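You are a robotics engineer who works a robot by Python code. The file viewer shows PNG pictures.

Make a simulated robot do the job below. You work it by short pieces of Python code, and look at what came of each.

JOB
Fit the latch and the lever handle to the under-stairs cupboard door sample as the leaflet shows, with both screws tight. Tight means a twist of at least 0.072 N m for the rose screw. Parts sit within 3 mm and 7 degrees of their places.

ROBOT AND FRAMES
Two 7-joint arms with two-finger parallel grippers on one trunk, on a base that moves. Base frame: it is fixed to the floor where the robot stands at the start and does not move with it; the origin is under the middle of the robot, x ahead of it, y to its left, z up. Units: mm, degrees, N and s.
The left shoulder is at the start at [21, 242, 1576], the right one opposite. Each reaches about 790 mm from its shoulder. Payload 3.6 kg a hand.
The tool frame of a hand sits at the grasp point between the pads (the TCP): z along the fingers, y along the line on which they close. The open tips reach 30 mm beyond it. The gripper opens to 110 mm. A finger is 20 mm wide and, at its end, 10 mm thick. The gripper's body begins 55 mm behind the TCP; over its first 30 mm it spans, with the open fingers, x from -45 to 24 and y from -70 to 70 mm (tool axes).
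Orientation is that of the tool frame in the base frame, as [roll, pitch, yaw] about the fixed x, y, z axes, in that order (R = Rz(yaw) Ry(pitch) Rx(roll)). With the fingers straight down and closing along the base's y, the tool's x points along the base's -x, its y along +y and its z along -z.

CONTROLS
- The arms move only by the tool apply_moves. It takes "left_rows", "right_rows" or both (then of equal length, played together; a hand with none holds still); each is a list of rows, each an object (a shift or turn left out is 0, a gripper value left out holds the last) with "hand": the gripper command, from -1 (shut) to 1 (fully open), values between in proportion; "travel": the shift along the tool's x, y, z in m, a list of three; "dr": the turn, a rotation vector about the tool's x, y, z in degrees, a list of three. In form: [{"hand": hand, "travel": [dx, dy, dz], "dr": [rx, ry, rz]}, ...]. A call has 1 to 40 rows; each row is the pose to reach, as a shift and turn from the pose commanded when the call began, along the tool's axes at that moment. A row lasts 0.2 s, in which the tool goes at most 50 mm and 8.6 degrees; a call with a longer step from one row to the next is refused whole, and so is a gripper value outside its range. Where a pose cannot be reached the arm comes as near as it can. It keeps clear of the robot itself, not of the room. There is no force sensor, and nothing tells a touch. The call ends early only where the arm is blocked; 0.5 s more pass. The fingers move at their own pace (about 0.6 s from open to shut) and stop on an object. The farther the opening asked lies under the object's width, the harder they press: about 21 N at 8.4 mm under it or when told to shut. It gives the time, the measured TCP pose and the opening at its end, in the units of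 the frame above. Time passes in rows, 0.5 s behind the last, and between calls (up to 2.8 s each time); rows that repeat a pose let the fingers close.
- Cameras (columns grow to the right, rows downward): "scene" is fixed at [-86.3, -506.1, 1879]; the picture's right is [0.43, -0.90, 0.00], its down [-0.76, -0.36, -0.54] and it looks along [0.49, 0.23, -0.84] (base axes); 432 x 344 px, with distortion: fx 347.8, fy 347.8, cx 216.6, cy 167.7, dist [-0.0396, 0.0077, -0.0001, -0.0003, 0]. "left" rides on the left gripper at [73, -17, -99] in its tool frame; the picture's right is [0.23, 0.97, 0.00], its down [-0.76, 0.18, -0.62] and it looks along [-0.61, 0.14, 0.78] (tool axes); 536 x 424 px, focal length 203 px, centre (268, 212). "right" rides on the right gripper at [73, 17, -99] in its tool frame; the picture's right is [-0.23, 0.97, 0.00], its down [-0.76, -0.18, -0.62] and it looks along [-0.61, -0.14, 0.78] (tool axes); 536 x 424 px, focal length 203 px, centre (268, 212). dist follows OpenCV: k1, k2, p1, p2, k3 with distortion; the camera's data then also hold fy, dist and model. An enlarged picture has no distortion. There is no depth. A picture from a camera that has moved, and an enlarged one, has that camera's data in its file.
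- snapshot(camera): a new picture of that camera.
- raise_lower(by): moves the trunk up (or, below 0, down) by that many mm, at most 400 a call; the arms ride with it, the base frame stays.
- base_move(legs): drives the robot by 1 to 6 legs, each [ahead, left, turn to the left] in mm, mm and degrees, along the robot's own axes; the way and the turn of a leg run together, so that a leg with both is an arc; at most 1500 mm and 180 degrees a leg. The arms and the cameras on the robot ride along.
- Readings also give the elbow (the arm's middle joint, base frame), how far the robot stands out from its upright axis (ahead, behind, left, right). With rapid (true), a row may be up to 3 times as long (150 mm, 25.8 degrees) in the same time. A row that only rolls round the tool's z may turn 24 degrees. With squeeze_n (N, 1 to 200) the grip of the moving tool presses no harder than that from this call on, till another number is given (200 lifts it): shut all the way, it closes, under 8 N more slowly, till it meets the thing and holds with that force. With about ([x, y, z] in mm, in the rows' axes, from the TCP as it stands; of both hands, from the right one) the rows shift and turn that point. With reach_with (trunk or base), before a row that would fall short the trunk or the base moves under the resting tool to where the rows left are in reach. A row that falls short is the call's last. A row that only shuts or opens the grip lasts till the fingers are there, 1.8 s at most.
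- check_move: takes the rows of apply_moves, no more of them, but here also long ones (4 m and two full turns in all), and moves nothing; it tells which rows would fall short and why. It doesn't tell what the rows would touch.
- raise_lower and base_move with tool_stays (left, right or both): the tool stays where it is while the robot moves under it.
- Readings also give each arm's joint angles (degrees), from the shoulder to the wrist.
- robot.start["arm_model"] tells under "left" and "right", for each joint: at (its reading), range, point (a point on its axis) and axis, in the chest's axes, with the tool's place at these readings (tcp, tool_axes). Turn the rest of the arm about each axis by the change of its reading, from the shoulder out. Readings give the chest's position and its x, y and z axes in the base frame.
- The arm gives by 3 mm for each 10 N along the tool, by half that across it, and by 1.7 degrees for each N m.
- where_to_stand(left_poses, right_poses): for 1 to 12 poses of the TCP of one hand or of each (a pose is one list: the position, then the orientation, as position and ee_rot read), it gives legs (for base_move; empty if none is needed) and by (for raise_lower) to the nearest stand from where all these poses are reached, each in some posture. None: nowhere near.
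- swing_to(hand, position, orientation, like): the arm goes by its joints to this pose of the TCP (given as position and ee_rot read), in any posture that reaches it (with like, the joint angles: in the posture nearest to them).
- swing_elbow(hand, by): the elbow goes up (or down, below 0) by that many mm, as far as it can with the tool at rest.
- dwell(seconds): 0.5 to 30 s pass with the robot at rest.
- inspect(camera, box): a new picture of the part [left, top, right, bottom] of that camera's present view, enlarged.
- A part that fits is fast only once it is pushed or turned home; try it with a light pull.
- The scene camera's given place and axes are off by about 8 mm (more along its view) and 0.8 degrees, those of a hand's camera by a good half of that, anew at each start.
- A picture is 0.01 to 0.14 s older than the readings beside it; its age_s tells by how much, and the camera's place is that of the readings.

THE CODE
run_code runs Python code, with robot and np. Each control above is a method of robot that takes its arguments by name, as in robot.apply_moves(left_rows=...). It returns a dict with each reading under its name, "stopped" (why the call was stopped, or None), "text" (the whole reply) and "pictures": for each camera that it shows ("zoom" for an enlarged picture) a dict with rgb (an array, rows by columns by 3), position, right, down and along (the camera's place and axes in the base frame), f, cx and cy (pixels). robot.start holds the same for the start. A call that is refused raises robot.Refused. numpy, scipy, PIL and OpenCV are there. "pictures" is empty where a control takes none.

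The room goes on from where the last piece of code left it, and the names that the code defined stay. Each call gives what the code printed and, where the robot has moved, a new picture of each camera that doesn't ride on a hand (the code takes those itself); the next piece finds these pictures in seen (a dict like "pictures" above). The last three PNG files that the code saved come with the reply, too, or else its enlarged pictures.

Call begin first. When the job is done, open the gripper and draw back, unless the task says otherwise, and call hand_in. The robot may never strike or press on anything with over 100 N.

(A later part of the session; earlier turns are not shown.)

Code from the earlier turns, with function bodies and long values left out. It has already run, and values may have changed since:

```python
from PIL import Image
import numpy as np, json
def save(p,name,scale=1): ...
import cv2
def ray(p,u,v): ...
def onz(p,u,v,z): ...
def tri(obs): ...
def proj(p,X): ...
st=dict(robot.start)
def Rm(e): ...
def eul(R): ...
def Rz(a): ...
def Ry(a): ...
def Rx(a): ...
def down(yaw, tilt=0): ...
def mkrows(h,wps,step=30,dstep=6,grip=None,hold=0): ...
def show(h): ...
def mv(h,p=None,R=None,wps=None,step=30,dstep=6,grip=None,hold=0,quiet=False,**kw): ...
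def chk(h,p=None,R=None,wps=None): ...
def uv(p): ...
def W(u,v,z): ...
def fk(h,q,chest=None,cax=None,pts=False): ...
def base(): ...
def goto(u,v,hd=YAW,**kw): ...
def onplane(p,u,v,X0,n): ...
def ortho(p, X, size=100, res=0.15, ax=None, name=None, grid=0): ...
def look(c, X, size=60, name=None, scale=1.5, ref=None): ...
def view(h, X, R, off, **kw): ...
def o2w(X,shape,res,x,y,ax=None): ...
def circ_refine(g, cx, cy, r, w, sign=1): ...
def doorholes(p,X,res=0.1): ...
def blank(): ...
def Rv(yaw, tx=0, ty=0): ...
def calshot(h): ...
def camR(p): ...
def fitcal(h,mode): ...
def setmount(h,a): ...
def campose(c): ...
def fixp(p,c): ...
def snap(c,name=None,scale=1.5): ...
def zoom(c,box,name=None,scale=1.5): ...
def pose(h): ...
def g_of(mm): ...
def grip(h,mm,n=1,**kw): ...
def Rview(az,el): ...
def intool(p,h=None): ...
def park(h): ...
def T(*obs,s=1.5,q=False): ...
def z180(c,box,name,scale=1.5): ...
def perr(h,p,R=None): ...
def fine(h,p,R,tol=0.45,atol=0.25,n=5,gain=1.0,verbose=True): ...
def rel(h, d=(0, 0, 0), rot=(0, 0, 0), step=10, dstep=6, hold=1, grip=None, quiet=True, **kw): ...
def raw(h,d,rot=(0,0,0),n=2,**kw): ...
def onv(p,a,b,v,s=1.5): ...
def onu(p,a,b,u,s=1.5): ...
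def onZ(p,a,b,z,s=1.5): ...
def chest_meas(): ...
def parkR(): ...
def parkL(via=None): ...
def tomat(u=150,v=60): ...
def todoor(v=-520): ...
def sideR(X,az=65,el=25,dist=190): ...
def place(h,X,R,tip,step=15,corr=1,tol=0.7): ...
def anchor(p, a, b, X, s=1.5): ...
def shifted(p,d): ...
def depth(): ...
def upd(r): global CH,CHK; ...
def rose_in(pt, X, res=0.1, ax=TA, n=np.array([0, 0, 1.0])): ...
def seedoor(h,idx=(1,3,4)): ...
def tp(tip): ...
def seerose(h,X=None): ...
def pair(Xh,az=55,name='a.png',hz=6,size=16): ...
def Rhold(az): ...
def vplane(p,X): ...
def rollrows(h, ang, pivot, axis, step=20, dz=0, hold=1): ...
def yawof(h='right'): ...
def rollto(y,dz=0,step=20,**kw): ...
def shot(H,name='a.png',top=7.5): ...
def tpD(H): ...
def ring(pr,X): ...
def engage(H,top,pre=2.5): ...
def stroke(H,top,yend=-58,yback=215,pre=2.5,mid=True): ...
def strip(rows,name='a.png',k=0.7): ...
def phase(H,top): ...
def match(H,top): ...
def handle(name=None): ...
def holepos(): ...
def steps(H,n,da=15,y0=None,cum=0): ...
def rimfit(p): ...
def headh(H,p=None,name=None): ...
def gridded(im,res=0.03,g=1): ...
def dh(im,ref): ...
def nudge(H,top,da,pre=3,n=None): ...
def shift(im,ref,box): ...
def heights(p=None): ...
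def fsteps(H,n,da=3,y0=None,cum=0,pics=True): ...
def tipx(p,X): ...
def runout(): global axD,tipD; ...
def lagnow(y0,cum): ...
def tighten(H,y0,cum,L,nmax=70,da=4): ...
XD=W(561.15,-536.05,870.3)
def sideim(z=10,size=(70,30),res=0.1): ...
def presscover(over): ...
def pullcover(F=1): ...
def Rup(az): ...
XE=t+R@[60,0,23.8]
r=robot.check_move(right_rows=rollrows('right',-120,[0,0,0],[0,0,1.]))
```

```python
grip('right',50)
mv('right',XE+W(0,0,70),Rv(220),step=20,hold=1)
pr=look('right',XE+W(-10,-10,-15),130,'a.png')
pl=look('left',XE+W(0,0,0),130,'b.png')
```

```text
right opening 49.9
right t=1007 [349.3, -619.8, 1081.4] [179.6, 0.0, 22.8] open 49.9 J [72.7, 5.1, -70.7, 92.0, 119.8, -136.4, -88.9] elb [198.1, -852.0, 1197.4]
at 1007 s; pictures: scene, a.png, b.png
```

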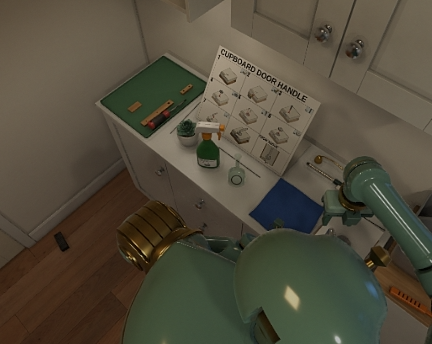

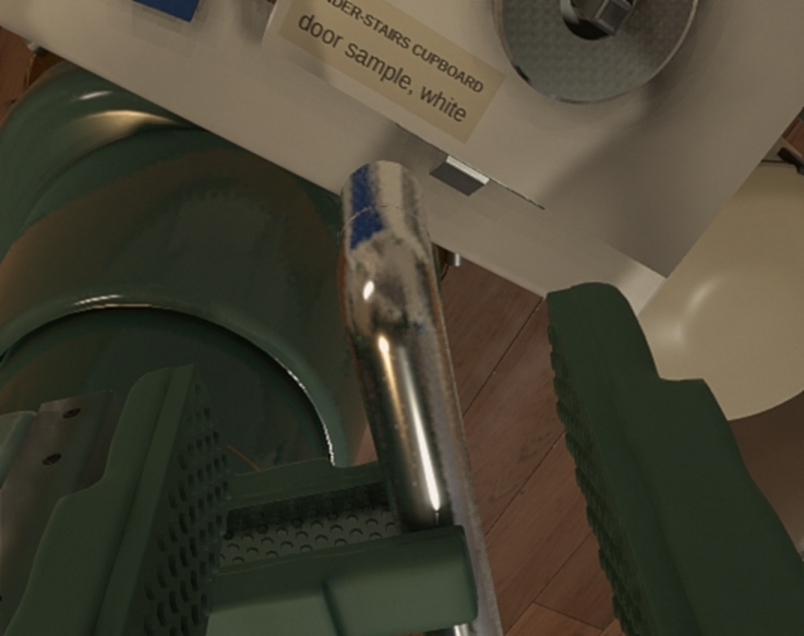

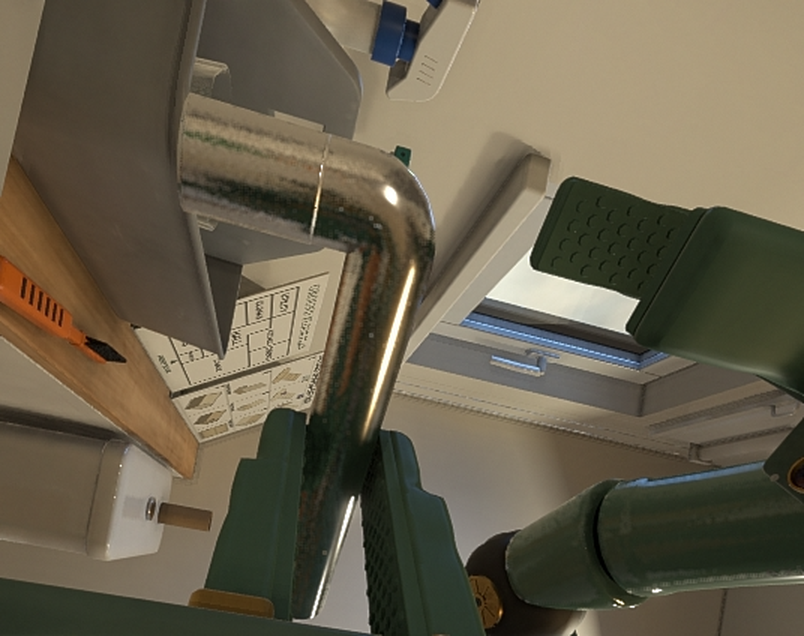

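```python
tL,RL=pose('left')
XE=tL+RL@np.array([60,0,23.8]); print(uv(XE))
bx=-RL[:,0]
# left camera on lever's vertical plane
im1=ortho(pl,XE,(110,110),0.18,ax=(bx,np.array([0,0,-1.])),grid=10)
# right camera on horizontal plane through bar axis and on vertical plane through the neck
im2=ortho(pr,XE,(70,110),0.18,ax=(np.cross([0,0,1.],bx),bx),grid=10)
im3=ortho(pr,XE,(50,110),0.18,ax=(np.cross([0,0,1.],bx),np.array([0,0,1.])),grid=10)
Image.fromarray(np.hstack([im1,im2,im3])).save('a.png')
```

```text
[ 511.48 -493.97 1009.88]
at 1007 s; pictures: a.png
```

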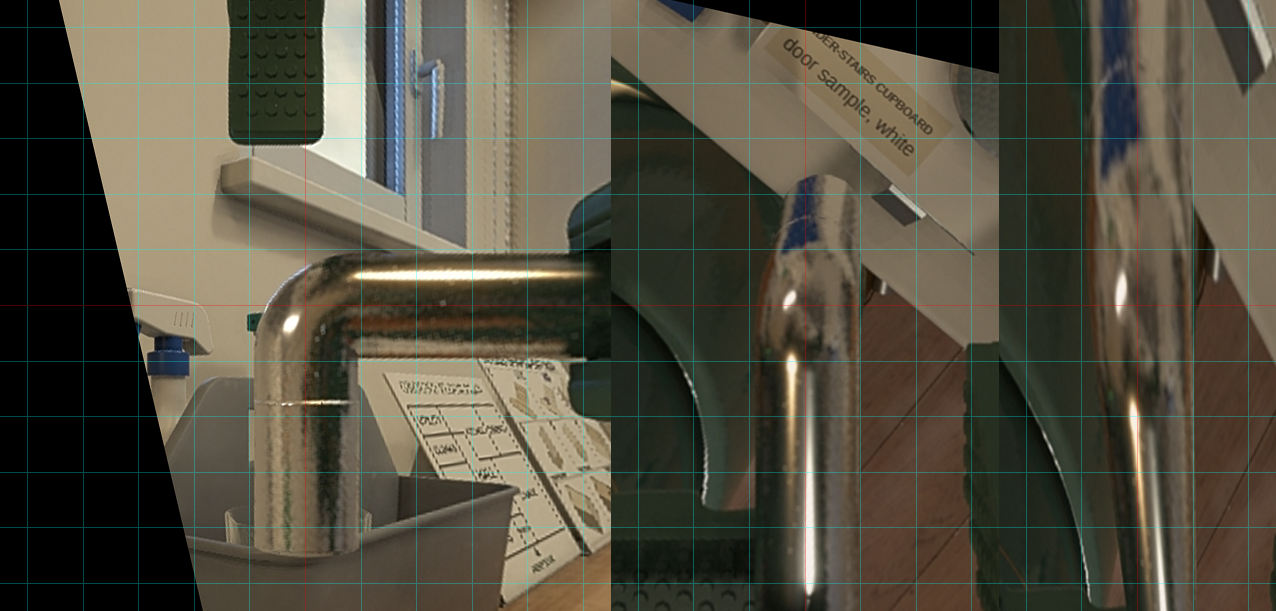

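```python
lat=np.cross([0,0,1.],bx)
XG=XE+4*bx+0.5*lat+np.array([0,0,8.])
yw=np.degrees(np.arctan2(uv(bx)[1],uv(bx)[0]))%360; print(yw, uv(bx), uv(RL[:,1]))
place('right',XG,Rv(yw),np.zeros(3),step=12,corr=2)
show('right')
pr=look('right',XE+W(-10,-10,-15),110,'a.png')
pl=look('left',XE+W(0,0,0),130,'b.png')
```

```text
219.95873863130535 [-0.77 -0.64  0.  ] [ 0. -0.  1.]
tip err [ 0.02 -0.51 -0.51] rot err [ 0.1   0.13 -0.21]
right t=1010 [340.8, -624.0, 1016.2] [-179.8, 0.0, 22.8] open 49.9 J [61.9, 5.8, -69.1, 91.8, 107.3, -133.8, -95.1] elb [171.4, -850.4, 1144.8]
at 1010 s; pictures: scene, a.png, b.png
```

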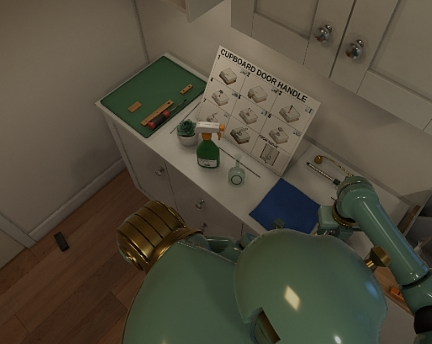

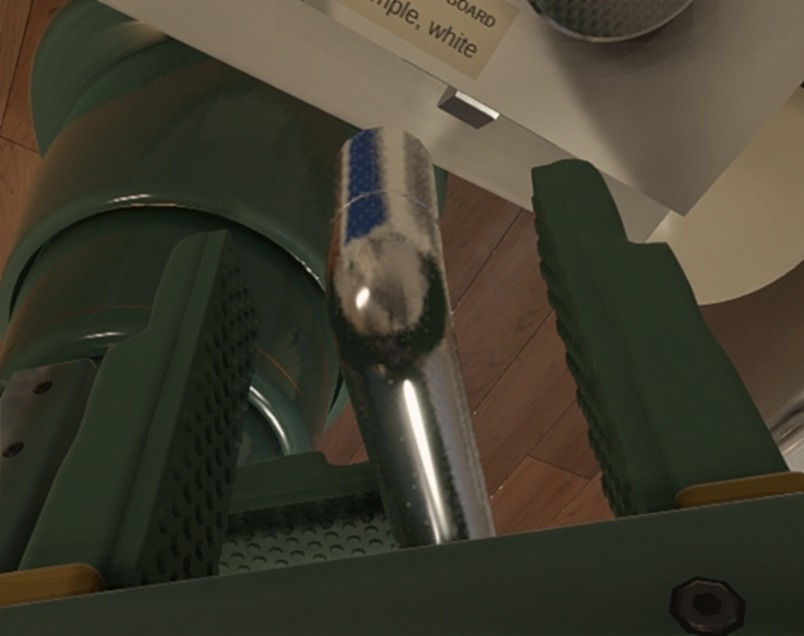

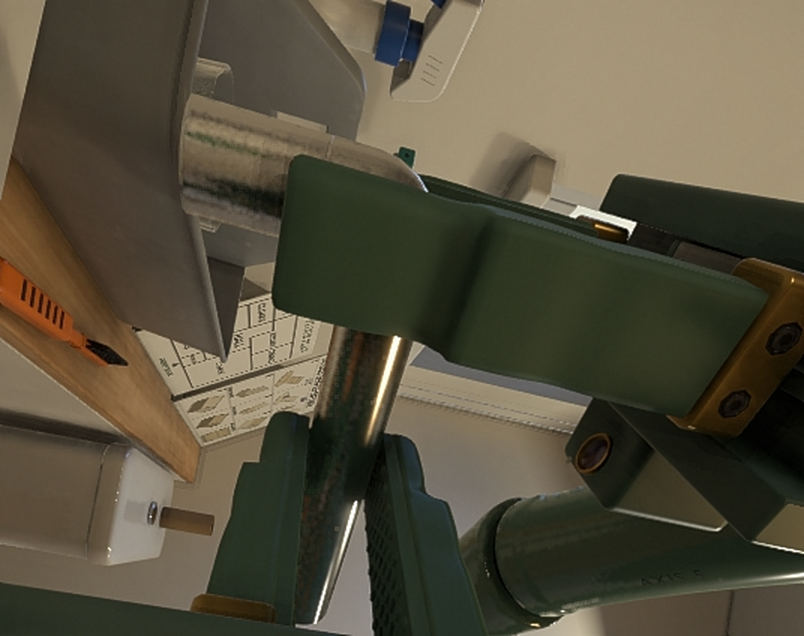

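```python
grip('right',24)
grip('right',0,n=2)
show('right');show('left')
pl=look('left',XE+W(0,0,0),130,'a.png')
grip('left',45,n=2)
show('right')
pl=look('left',XE+W(0,0,0),130,'b.png')
pr=look('right',XE+W(-10,-10,-15),110,'c.png')
```

```text
right opening 24.1
right opening 18.4
right t=1011 [340.8, -623.8, 1016.6] [-179.9, 0.0, 22.8] open 18.4 J [62.0, 5.7, -69.2, 91.8, 107.4, -133.8, -95.0] elb [172.8, -851.4, 1148.3]
left t=1011 [280.2, -622.7, 1010.3] [90.0, 0.1, 23.1] open 18.4 J [0.5, 29.1, -47.4, 118.9, -20.1, -6.5, -50.0] elb [101.1, -177.0, 1016.4]
left opening 44.8
right t=1012 [340.8, -623.6, 1016.3] [-179.8, -0.1, 22.8] open 18.4 J [61.9, 5.7, -69.1, 91.9, 107.2, -133.7, -95.1] elb [176.7, -849.3, 1143.3]
at 1012 s; pictures: scene, a.png, b.png, c.png
```

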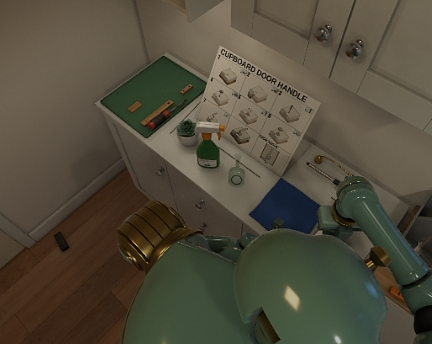

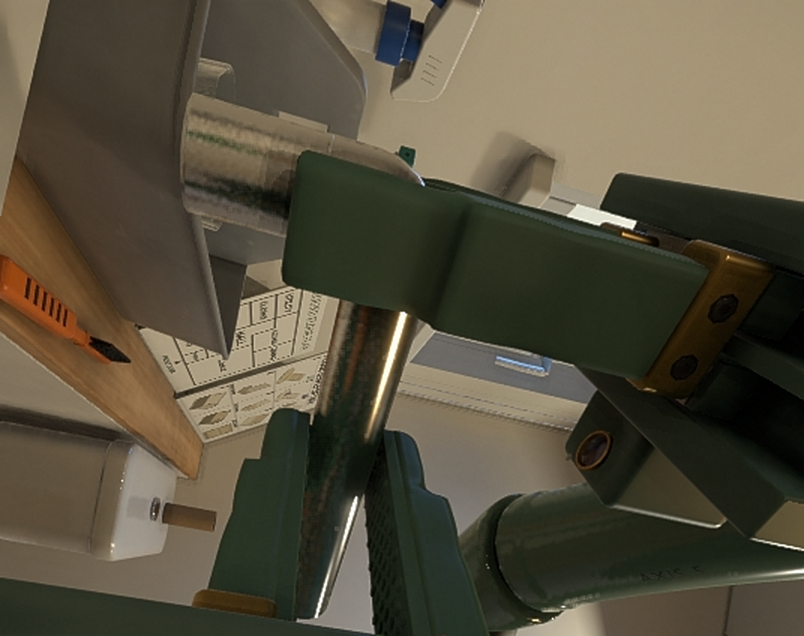

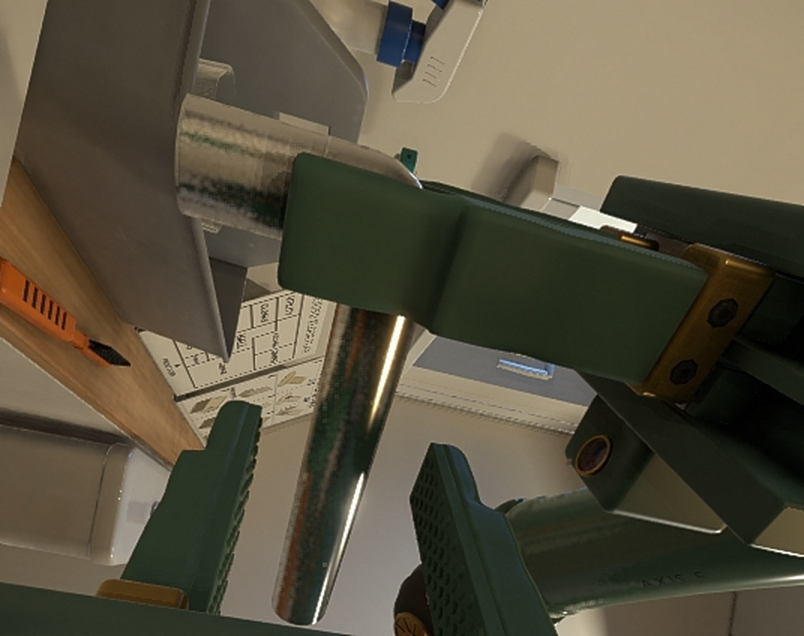

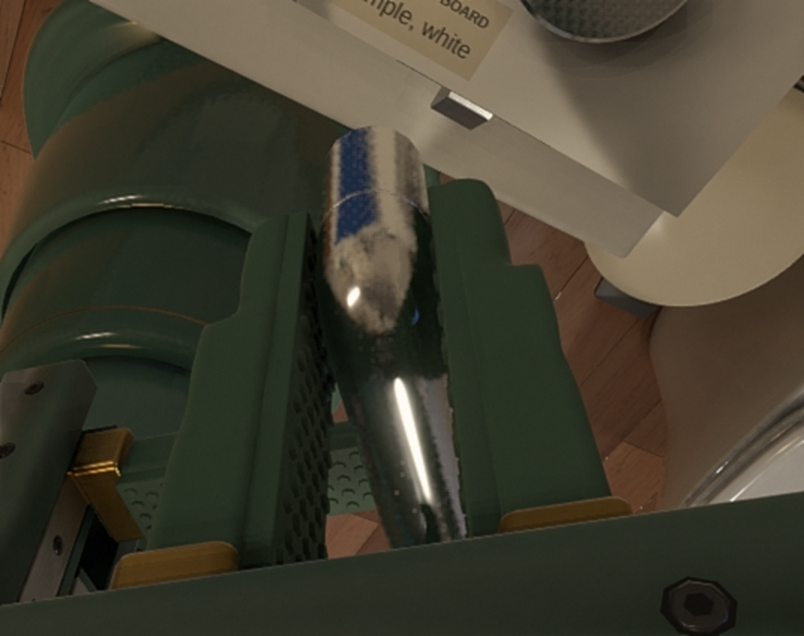

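```python
tL,RL=pose('left')
mv('left',tL-RL[:,2]*30,RL,step=15,hold=1)
grip('left',100)
tR,RR=pose('right')
print('XE in right tool',RR.T@(XE-tR))
pl=look('left',XE+bx*45+W(0,0,-10),150,'b.png')
ex=-RR[:,0]
Xc=tR+RR@np.array([4,0,8.])
im1=ortho(pl,Xc+ex*50,(160,110),0.15,ax=(ex,RR[:,2]),grid=10,name='a.png')
```

```text
left t=1013 [268.1, -596.6, 1009.4] [90.1, -0.1, 22.9] open 44.8 J [-5.0, 32.5, -44.3, 122.4, -21.6, -4.0, -50.6] elb [83.8, -153.5, 1028.9]
left opening 100.1
XE in right tool [3.92 0.37 8.02]
at 1014 s; pictures: scene, b.png, a.png
```

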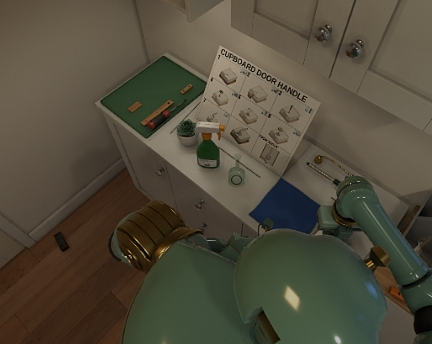

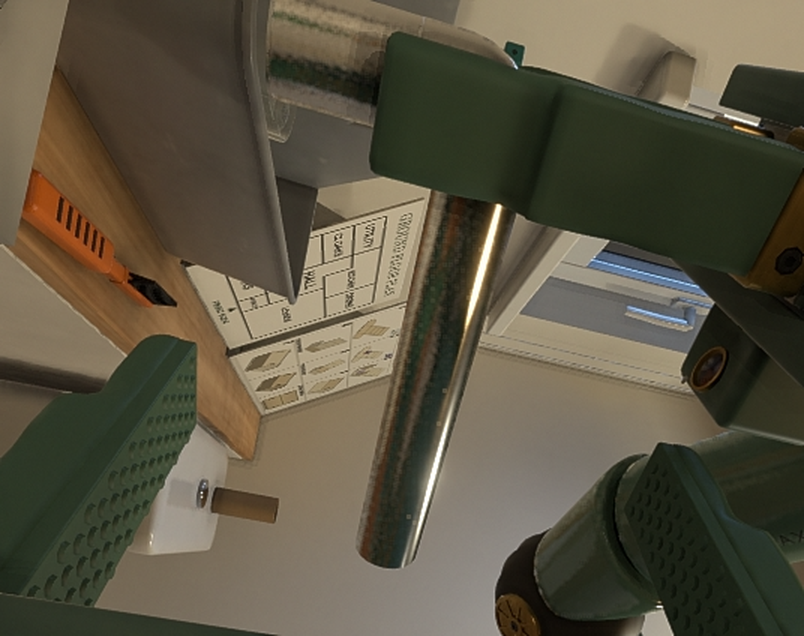

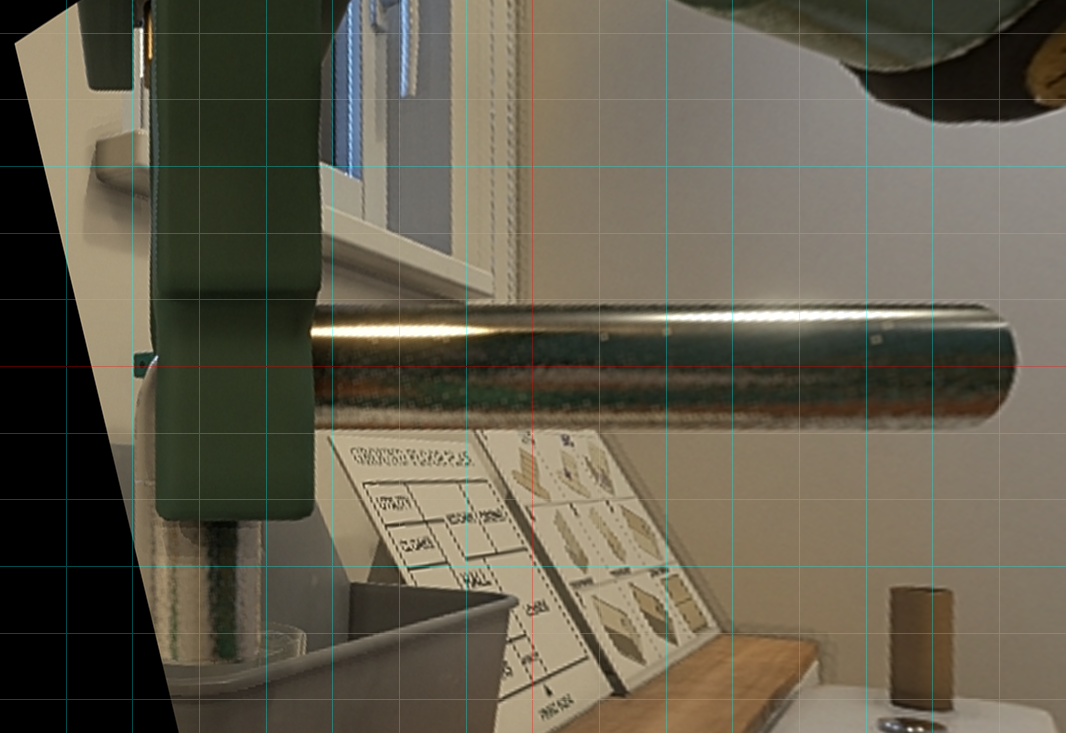

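```python
tipN=np.array([4,0,51.4])
w=[(W(400,-440,1005),Rup(-50)),(W(420,-390,985),Rhold(-40))]
r=chk('left',wps=w)
if 'every row' in r['text']:
    mv('left',wps=w,hold=1)
    r=chk('right',W(530,-560,1040),Rv(220))
    if 'every row' in r['text']:
        mv('right',W(530,-560,1040),Rv(220),step=20,hold=1)
        rows=rollrows('right',111,[0,0,0],[0,0,1.],step=12)
        print(robot.check_move(right_rows=rows)['text'])
p=snap('left','a.png')
```

```text
every row is in reach
left t=1018 [286.7, -494.1, 983.3] [-20.0, -89.8, 143.0] open 100.1 J [-29.5, 22.5, -13.5, 122.2, -65.5, 20.7, -115.2] elb [-36.8, -153.8, 1043.0]
every row is in reach
right t=1020 [343.9, -689.6, 1037.3] [-179.8, -0.1, 22.8] open 18.4 J [63.5, 15.2, -65.5, 96.9, 113.0, -136.2, -98.0] elb [158.8, -898.1, 1156.6]
every row is in reach
at 1020 s; pictures: scene, a.png
```

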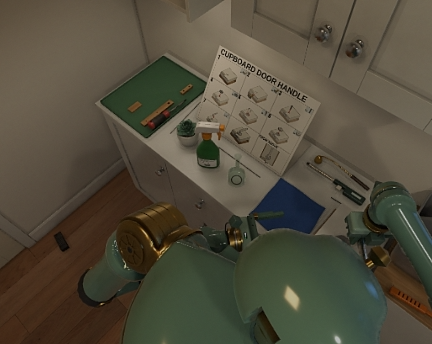

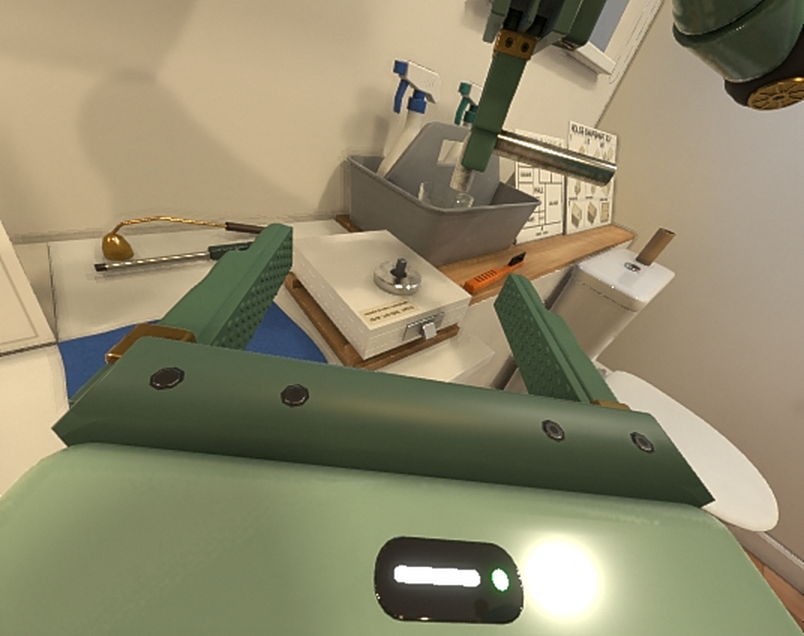

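```python
upd(robot.apply_moves(right_rows=rollrows('right',111,[0,0,0],[0,0,1.],step=10)));show('right');print(yawof())
rows=rollrows('right',110,[0,0,0],[0,0,1.],step=10)
r=robot.check_move(right_rows=rows);print(r['text'])
if 'every row' in r['text']:
    upd(robot.apply_moves(right_rows=rows));show('right');print(yawof())
p=snap('left','a.png')
p=snap('right','b.png')
```

```text
right t=1023 [344.0, -691.2, 1039.4] [179.9, -0.3, -87.9] open 18.4 J [76.3, 18.7, -81.4, 96.9, 112.8, -116.5, 5.7] elb [168.8, -923.0, 1216.0]
109.1275178938859
every row is in reach
right t=1025 [342.4, -690.9, 1038.4] [179.8, 0.0, 162.1] open 18.4 J [87.3, 19.4, -95.3, 97.3, 113.9, -100.2, 109.9] elb [180.9, -926.9, 1265.1]
-0.8380578807997311
at 1025 s; pictures: scene, a.png, b.png
```

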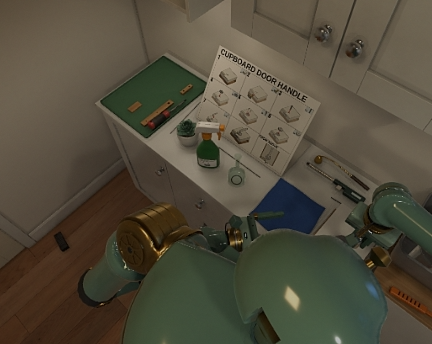

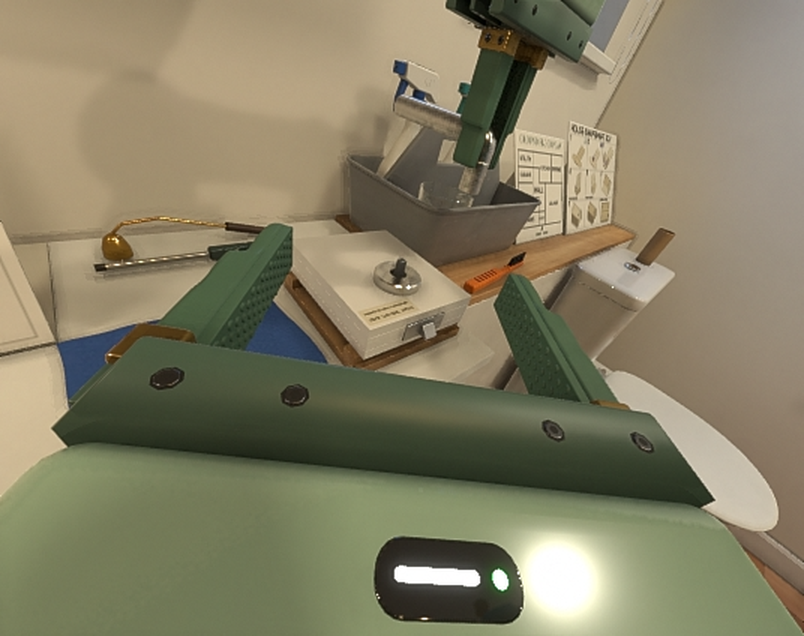

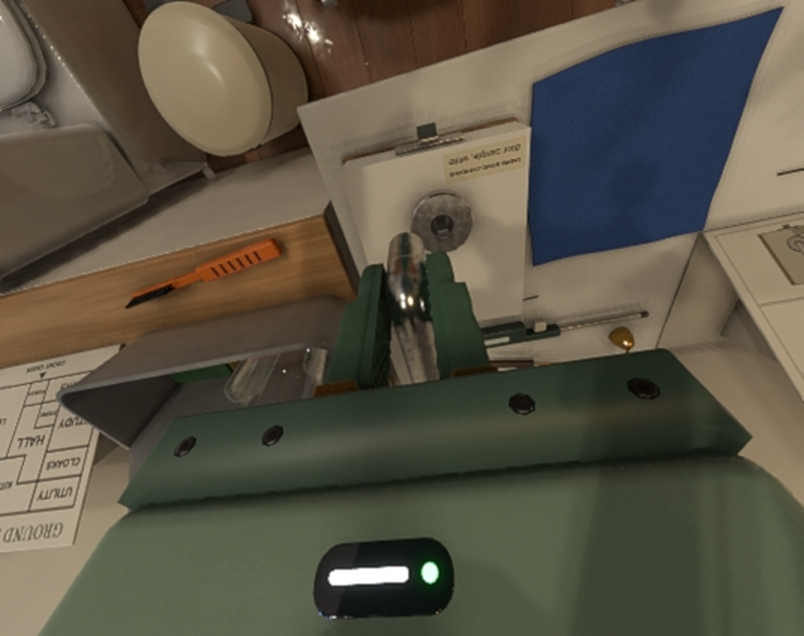

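```python
RL7=Rv(-1.7)
place('right',XD+W(0,0,29.5+25),RL7,tipN,step=20,corr=1)
r=chk('left',XD+W(-74,62,34),Rhold(-40))
if 'every row' in r['text']:
    mv('left',XD+W(-74,62,34),Rhold(-40),step=20,hold=1)
pl=look('left',XD+W(0,0,35),90,'a.png')
pr=look('right',XD+W(0,0,30),80,'b.png')
```

```text
tip err [ 0.25 -0.09  0.95] rot err [-0.12  0.22 -0.11]
every row is in reach
left t=1029 [330.3, -593.8, 904.2] [3.0, -89.7, 120.0] open 100.1 J [-12.4, 4.9, -18.8, 94.5, -67.1, 27.3, -129.6] elb [6.1, -271.7, 992.3]
at 1029 s; pictures: scene, a.png, b.png
```

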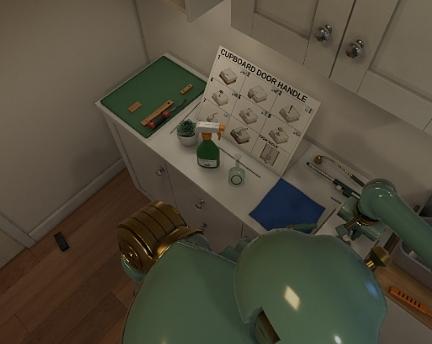

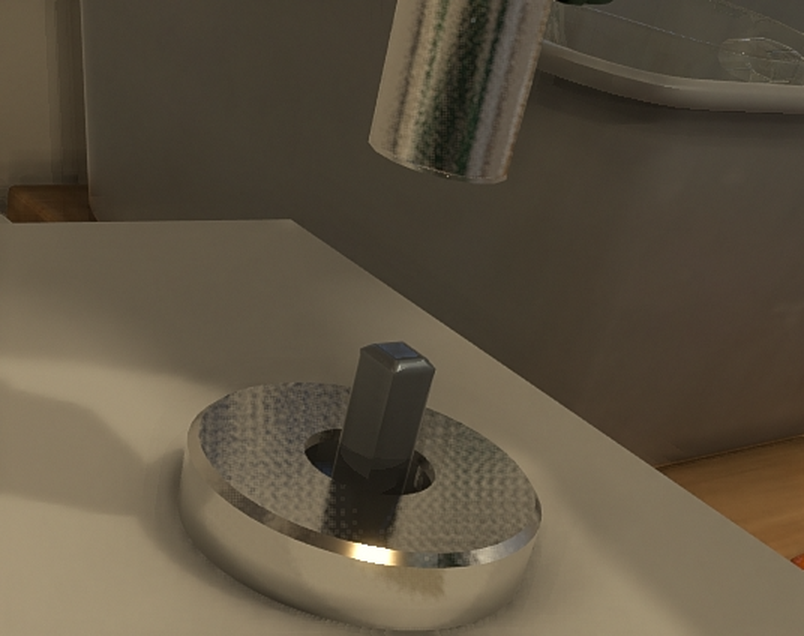

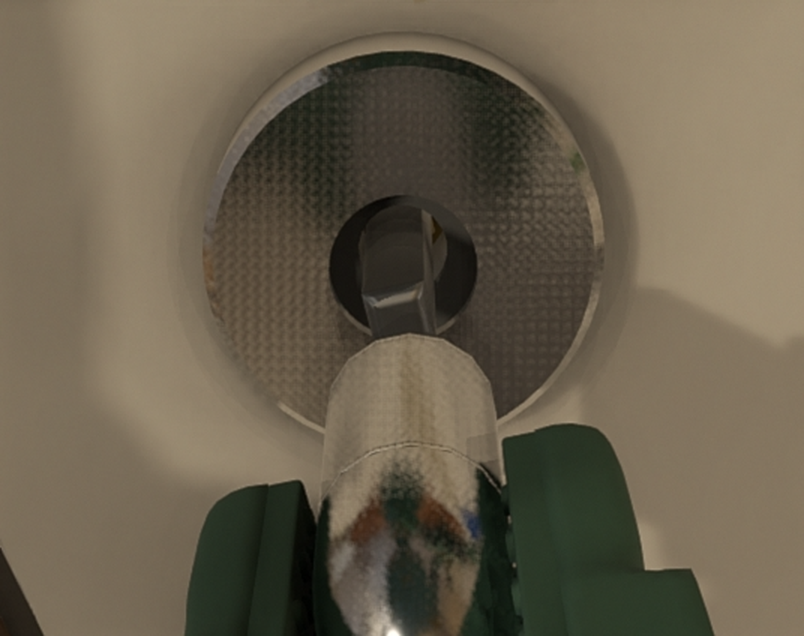

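```python
XS=T((pl,397,351),(pr,402,320))
XH=T((pl,370,461),(pr,403,268))
XN=T((pl,438,160.5),(pr,411,407))
tR,RR=pose('right'); print('model neck',uv(tR+RR@tipN))
a=ortho(pl,XS+[0,0,8],(60,90),0.13,ax=vplane(pl,XS),grid=5)
b=ortho(pr,XS+[0,0,8],(60,90),0.13,ax=vplane(pr,XS),grid=5)
Image.fromarray(np.hstack([a,b])).save('a.png')
pr2=look('right',XD+W(-20,0,0),170)
ortho(pr2,XD+W(-20,0,0),(170,110),0.17,name='b.png',grid=10);
```

```text
[ 561.11 -536.15  900.13] [0.13, 0.13]
[ 560.88 -535.91  882.66] [0.12, 0.12]
[ 560.8  -534.99  926.82] [0.0, 0.0]
model neck [ 561.83 -535.15  926.4 ]
at 1029 s; pictures: a.png, b.png
```

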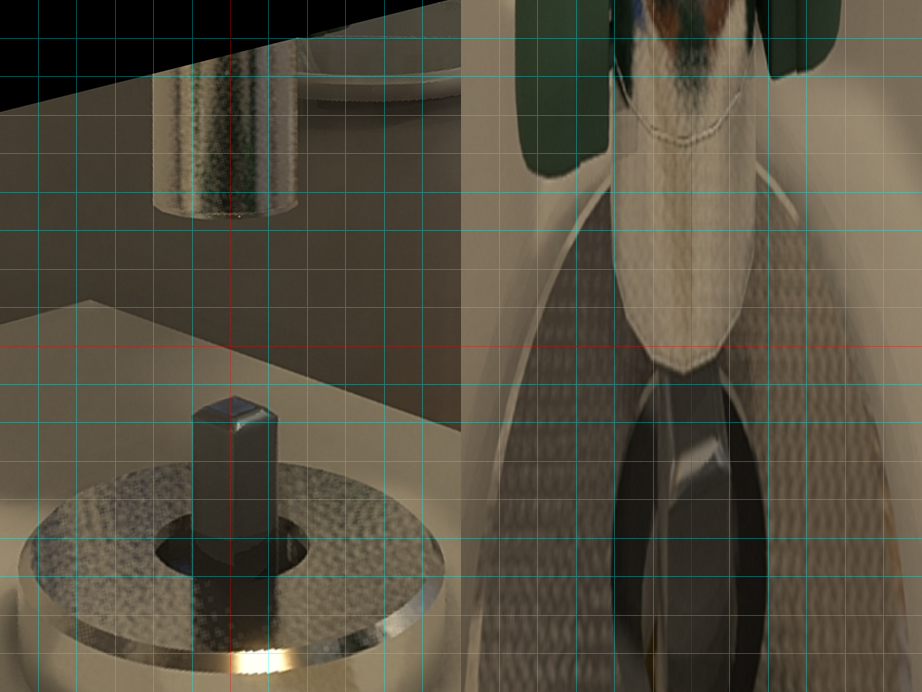

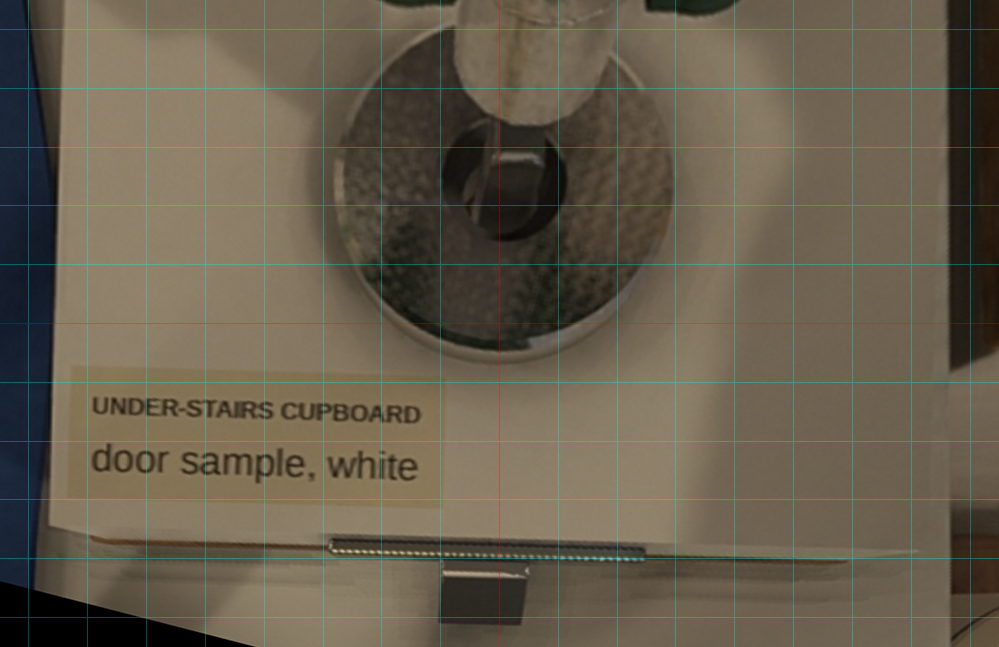

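```python
XA=W(561.0,-536.05,900.1)
RL7=Rv(-1.4)
place('right',XA+W(0,0,4),RL7,tipN,step=8,corr=2,tol=0.35)
def lev(z=10,name='a.png'):
    pl=look('left',XA+W(0,0,z-10),90)
    pr=look('right',XA+W(0,0,z-10),80)
    a=ortho(pl,XA+[0,0,-2],(64,80),0.12,ax=vplane(pl,XA),grid=5)
    b=ortho(pr,XA+[0,0,-2],(44,80),0.12,ax=vplane(pr,XA),grid=5)
    Image.fromarray(np.hstack([a,b])).save(name)
    t,R=pose('right'); print('neck',uv(t+R@tipN),'yaw',yawof(),'tilt',np.round(np.degrees(uv(R[:,2])[:2]),2))
    return pl,pr
pl,pr=lev(); save(pr,'b.png',1.5)
```

```text
tip err [ 0.43  0.1  -1.31] rot err [-0.13 -0.2   0.09]
neck [ 561.43 -535.95  902.79] yaw -1.3093963080545714 tilt [ 0.2  -0.13]
at 1031 s; pictures: scene, a.png, b.png
```

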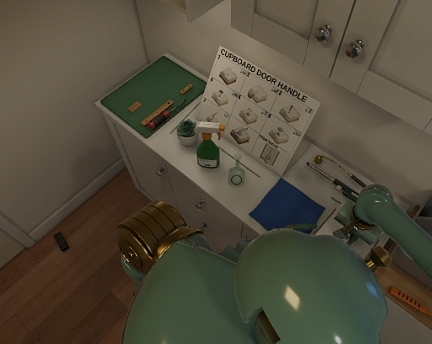

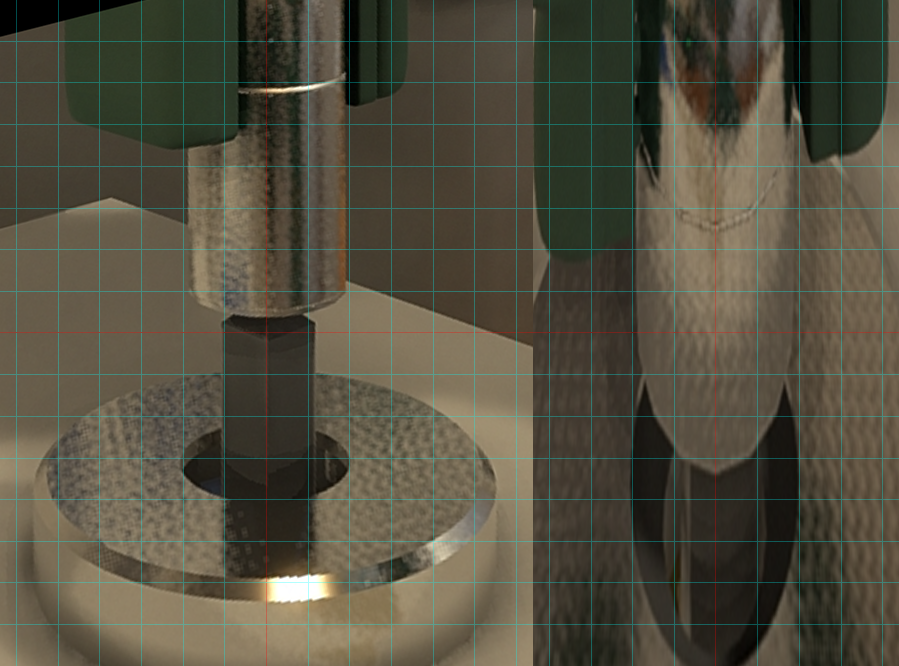

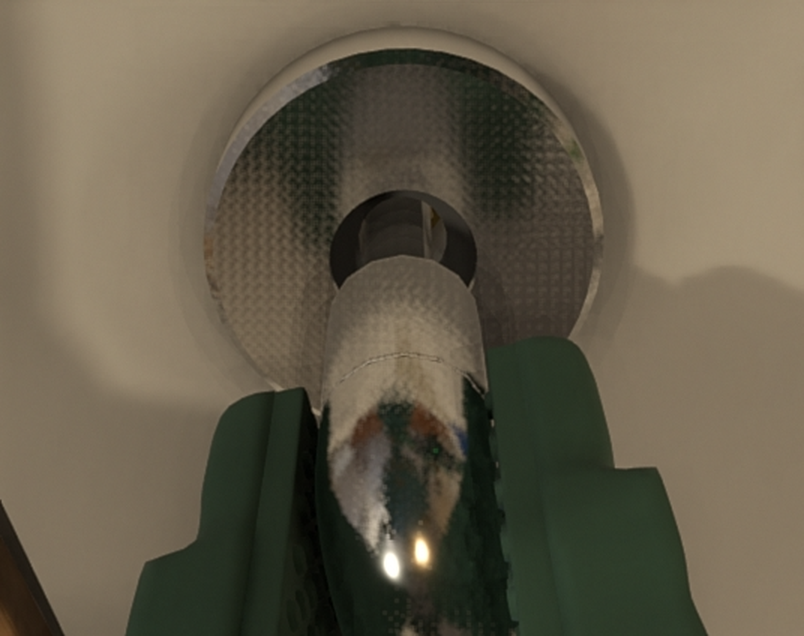

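```python
XT=np.array([561.4,-536.0])
def down2(n,d=2,k=0.6):
    for i in range(n):
        t,R=pose('right'); q=uv(t+R@tipN); e=XT-q[:2]
        raw('right',(k*e[0],k*e[1],-d))
        t,R=pose('right'); q2=uv(t+R@tipN)
        print(np.round(q2,2),'dz',round(q2[2]-q[2],2),'yaw',round(yawof(),2),np.round(np.degrees(uv(R[:,2])[:2]),2),st['stopped'])
down2(4)
pl,pr=lev()
```

```text
[ 561.28 -536.47  901.1 ] dz -1.69 yaw -1.33 [ 0.09 -0.14] None
[ 560.92 -535.59  899.12] dz -1.98 yaw -1.23 [ 0.15 -0.17] None
[ 560.79 -534.94  897.54] dz -1.58 yaw -1.19 [ 0.13 -0.09] None
[ 561.9  -536.02  895.61] dz -1.93 yaw -1.22 [ 0.13 -0.11] None
neck [ 561.9  -536.02  895.61] yaw -1.2221833833213762 tilt [ 0.13 -0.11]
at 1033 s; pictures: scene, a.png
```

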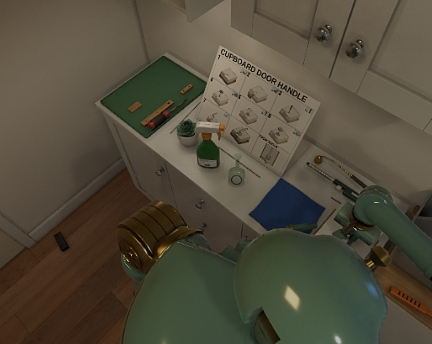

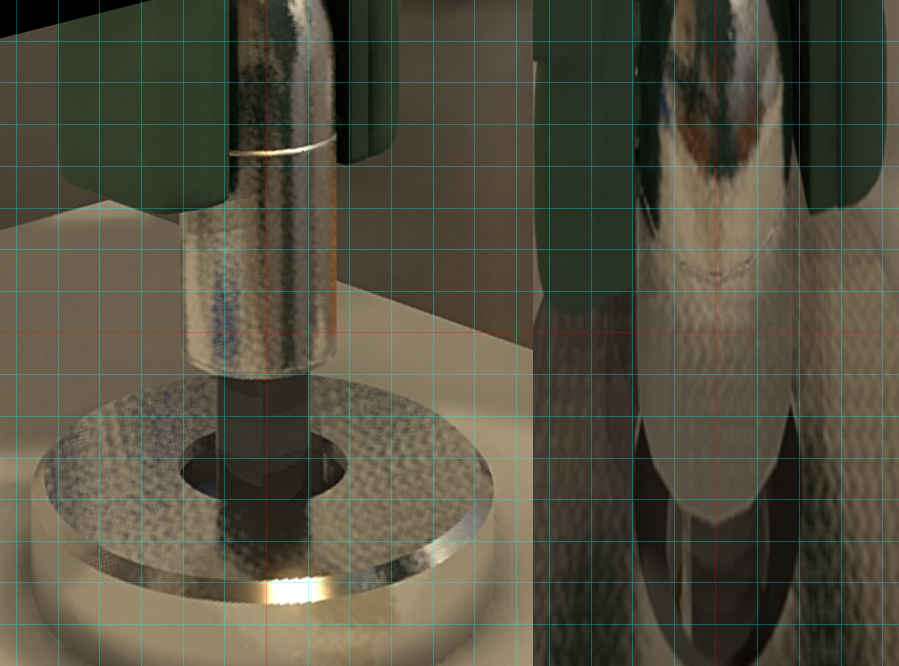

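```python
XT=np.array([561.2,-536.1])
down2(6)
pl,pr=lev(2)
```

```text
[ 561.24 -536.63  893.28] dz -2.32 yaw -1.25 [ 0.09 -0.07] None
[ 561.28 -536.14  891.2 ] dz -2.09 yaw -1.25 [ 0.15 -0.14] None
[ 561.55 -535.9   889.49] dz -1.71 yaw -1.29 [ 0.14 -0.1 ] None
[ 560.53 -536.8   887.52] dz -1.97 yaw -1.27 [ 0.09 -0.17] None
[ 560.43 -535.68  885.93] dz -1.59 yaw -1.22 [ 0.08 -0.11] None
[ 561.29 -536.23  882.38] dz -3.55 yaw -1.39 [ 0.07 -0.07] None
neck [ 561.29 -536.23  882.38] yaw -1.3913636901790032 tilt [ 0.07 -0.07]
at 1036 s; pictures: scene, a.png
```

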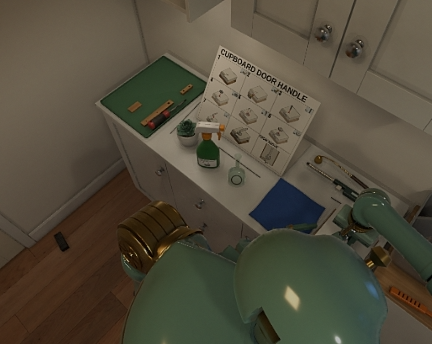

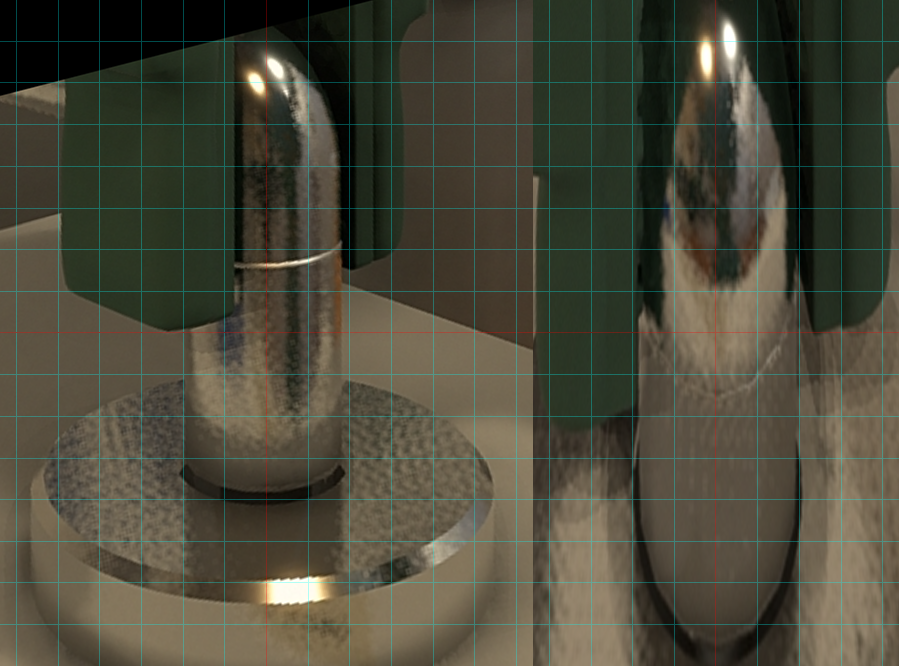

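```python
for i in range(6):
    z0=uv(pose('right')[0])[2]
    down2(1,2,0.3)
    if z0-uv(pose('right')[0])[2]<0.9: break
pl,pr=lev(2)
```

```text
[ 562.05 -535.68  880.66] dz -1.72 yaw -1.21 [ 0.17 -0.08] None
[ 560.93 -536.23  878.7 ] dz -1.96 yaw -1.23 [ 0.11 -0.07] None
[ 561.64 -536.49  876.86] dz -1.84 yaw -1.36 [ 0.11 -0.08] None
[ 561.89 -536.66  875.14] dz -1.72 yaw -1.35 [ 0.12 -0.13] None
[ 561.21 -536.3   874.13] dz -1.01 yaw -1.27 [ 0.17 -0.09] None
[ 563.31 -536.51  874.57] dz 0.44 yaw -1.28 [ 0.27 -0.1 ] None
neck [ 563.31 -536.51  874.57] yaw -1.281789191807139 tilt [ 0.27 -0.1 ]
at 1040 s; pictures: scene, a.png
```

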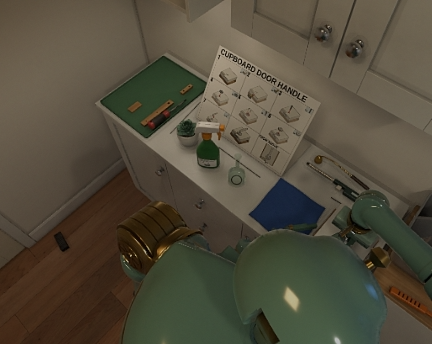

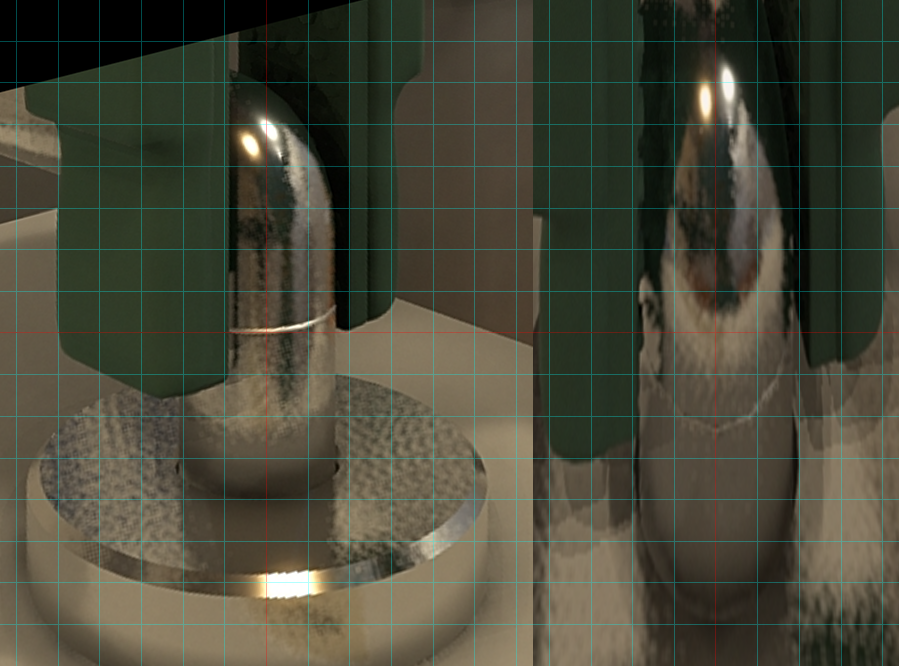

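```python
XT=np.array([561.8,-536.3])
down2(3,1.6,0.5)
pl,pr=lev(2,'a.png')
```

```text
[ 562.22 -535.66  874.68] dz 0.11 yaw -1.3 [ 0.23 -0.02] None
[ 562.39 -536.24  873.96] dz -0.72 yaw -1.27 [ 0.25 -0.1 ] None
[ 563.73 -536.03  874.54] dz 0.59 yaw -1.32 [0.39 0.  ] None
neck [ 563.73 -536.03  874.54] yaw -1.3166398097196979 tilt [0.39 0.  ]
at 1041 s; pictures: scene, a.png
```

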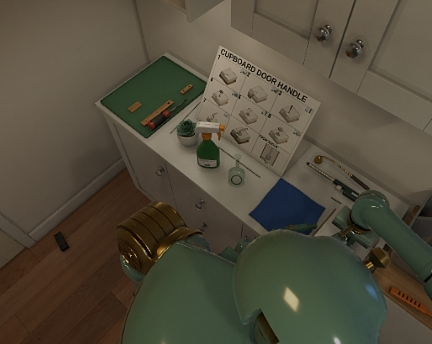

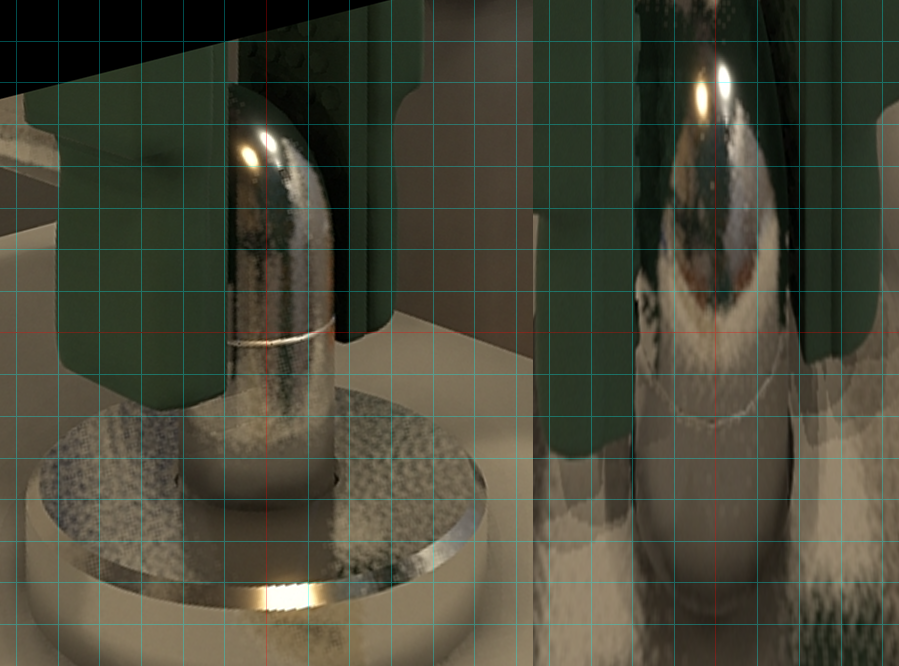

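```python
def seam():
    pl=look('left',XA+W(0,0,-8),90)
    a=ortho(pl,XA+[0,0,-2],(64,80),0.12,ax=vplane(pl,XA))
    g=a.astype(float).mean(2)
    col=g[:,262:285].mean(1); d=col-cv2.blur(col[:,None],(1,15))[:,0]
    ys=200+np.argmax(d[200:400])
    col2=g[:,275:305].mean(1); col2=cv2.blur(col2[:,None],(1,19))[:,0]; yc=540+np.argmax(col2[540:640])
    return (yc-ys)*0.12,ys,yc,a
print(seam()[:3])
ims=[]
for i,d in enumerate([2,2,2,1,1,1,1]):
    t,R=pose('right'); q=uv(t+R@tipN); e=np.array([561.8,-536.2])-q[:2]
    raw('right',(0.2*e[0],0.2*e[1],d))
    t,R=pose('right'); s=seam(); print(d,np.round(uv(t+R@tipN),2),s[:3]); ims.append(s[3][::2,::2])
    if s[0]>31.6: break
Image.fromarray(np.hstack(ims[-4:])).save('a.png')
```

```text
(np.float64(30.48), np.int64(342), np.int64(596))
2 [ 562.6  -536.44  874.74] (np.float64(30.599999999999998), np.int64(336), np.int64(591))
2 [ 561.94 -536.09  874.68] (np.float64(30.84), np.int64(338), np.int64(595))
2 [ 561.58 -536.27  874.63] (np.float64(30.72), np.int64(339), np.int64(595))
1 [ 561.42 -536.04  874.71] (np.float64(30.72), np.int64(340), np.int64(596))
1 [ 561.33 -536.02  874.62] (np.float64(30.84), np.int64(340), np.int64(597))
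1 [ 561.2  -536.56  874.53] (np.float64(30.72), np.int64(341), np.int64(597))
1 [ 560.31 -536.62  874.03] (np.float64(30.84), np.int64(342), np.int64(599))
at 1045 s; pictures: scene, a.png
```

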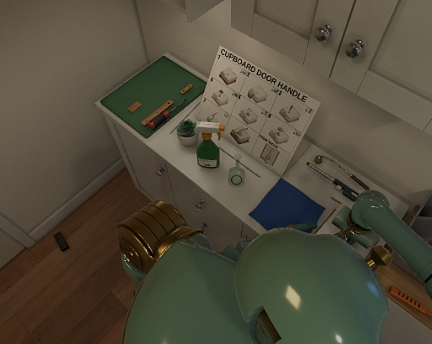

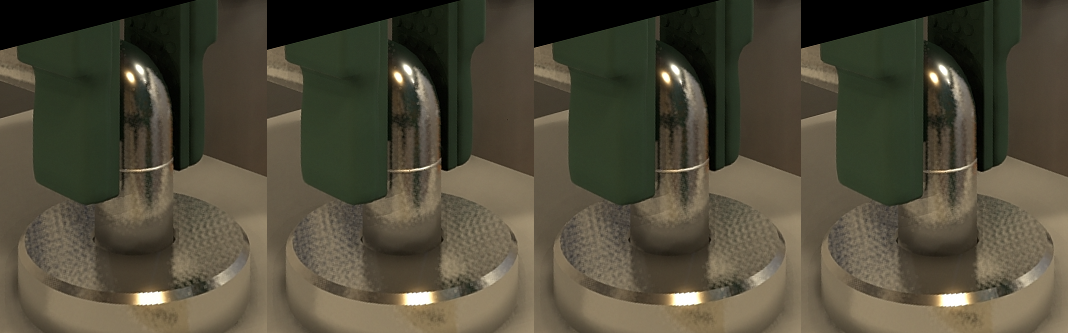

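```python
t,R=pose('right'); print(uv(t+R@tipN))
grip('right',44,n=2)
t,R=pose('right'); print(uv(t+R@tipN), yawof())
s=seam(); print(s[:3])
Image.fromarray(s[3]).save('a.png')
```

```text
[ 560.31 -536.62  874.03]
right opening 43.7
[ 560.56 -535.05  876.38] -1.1977206019182707
(np.float64(30.599999999999998), np.int64(338), np.int64(593))
at 1046 s; pictures: scene, a.png
```

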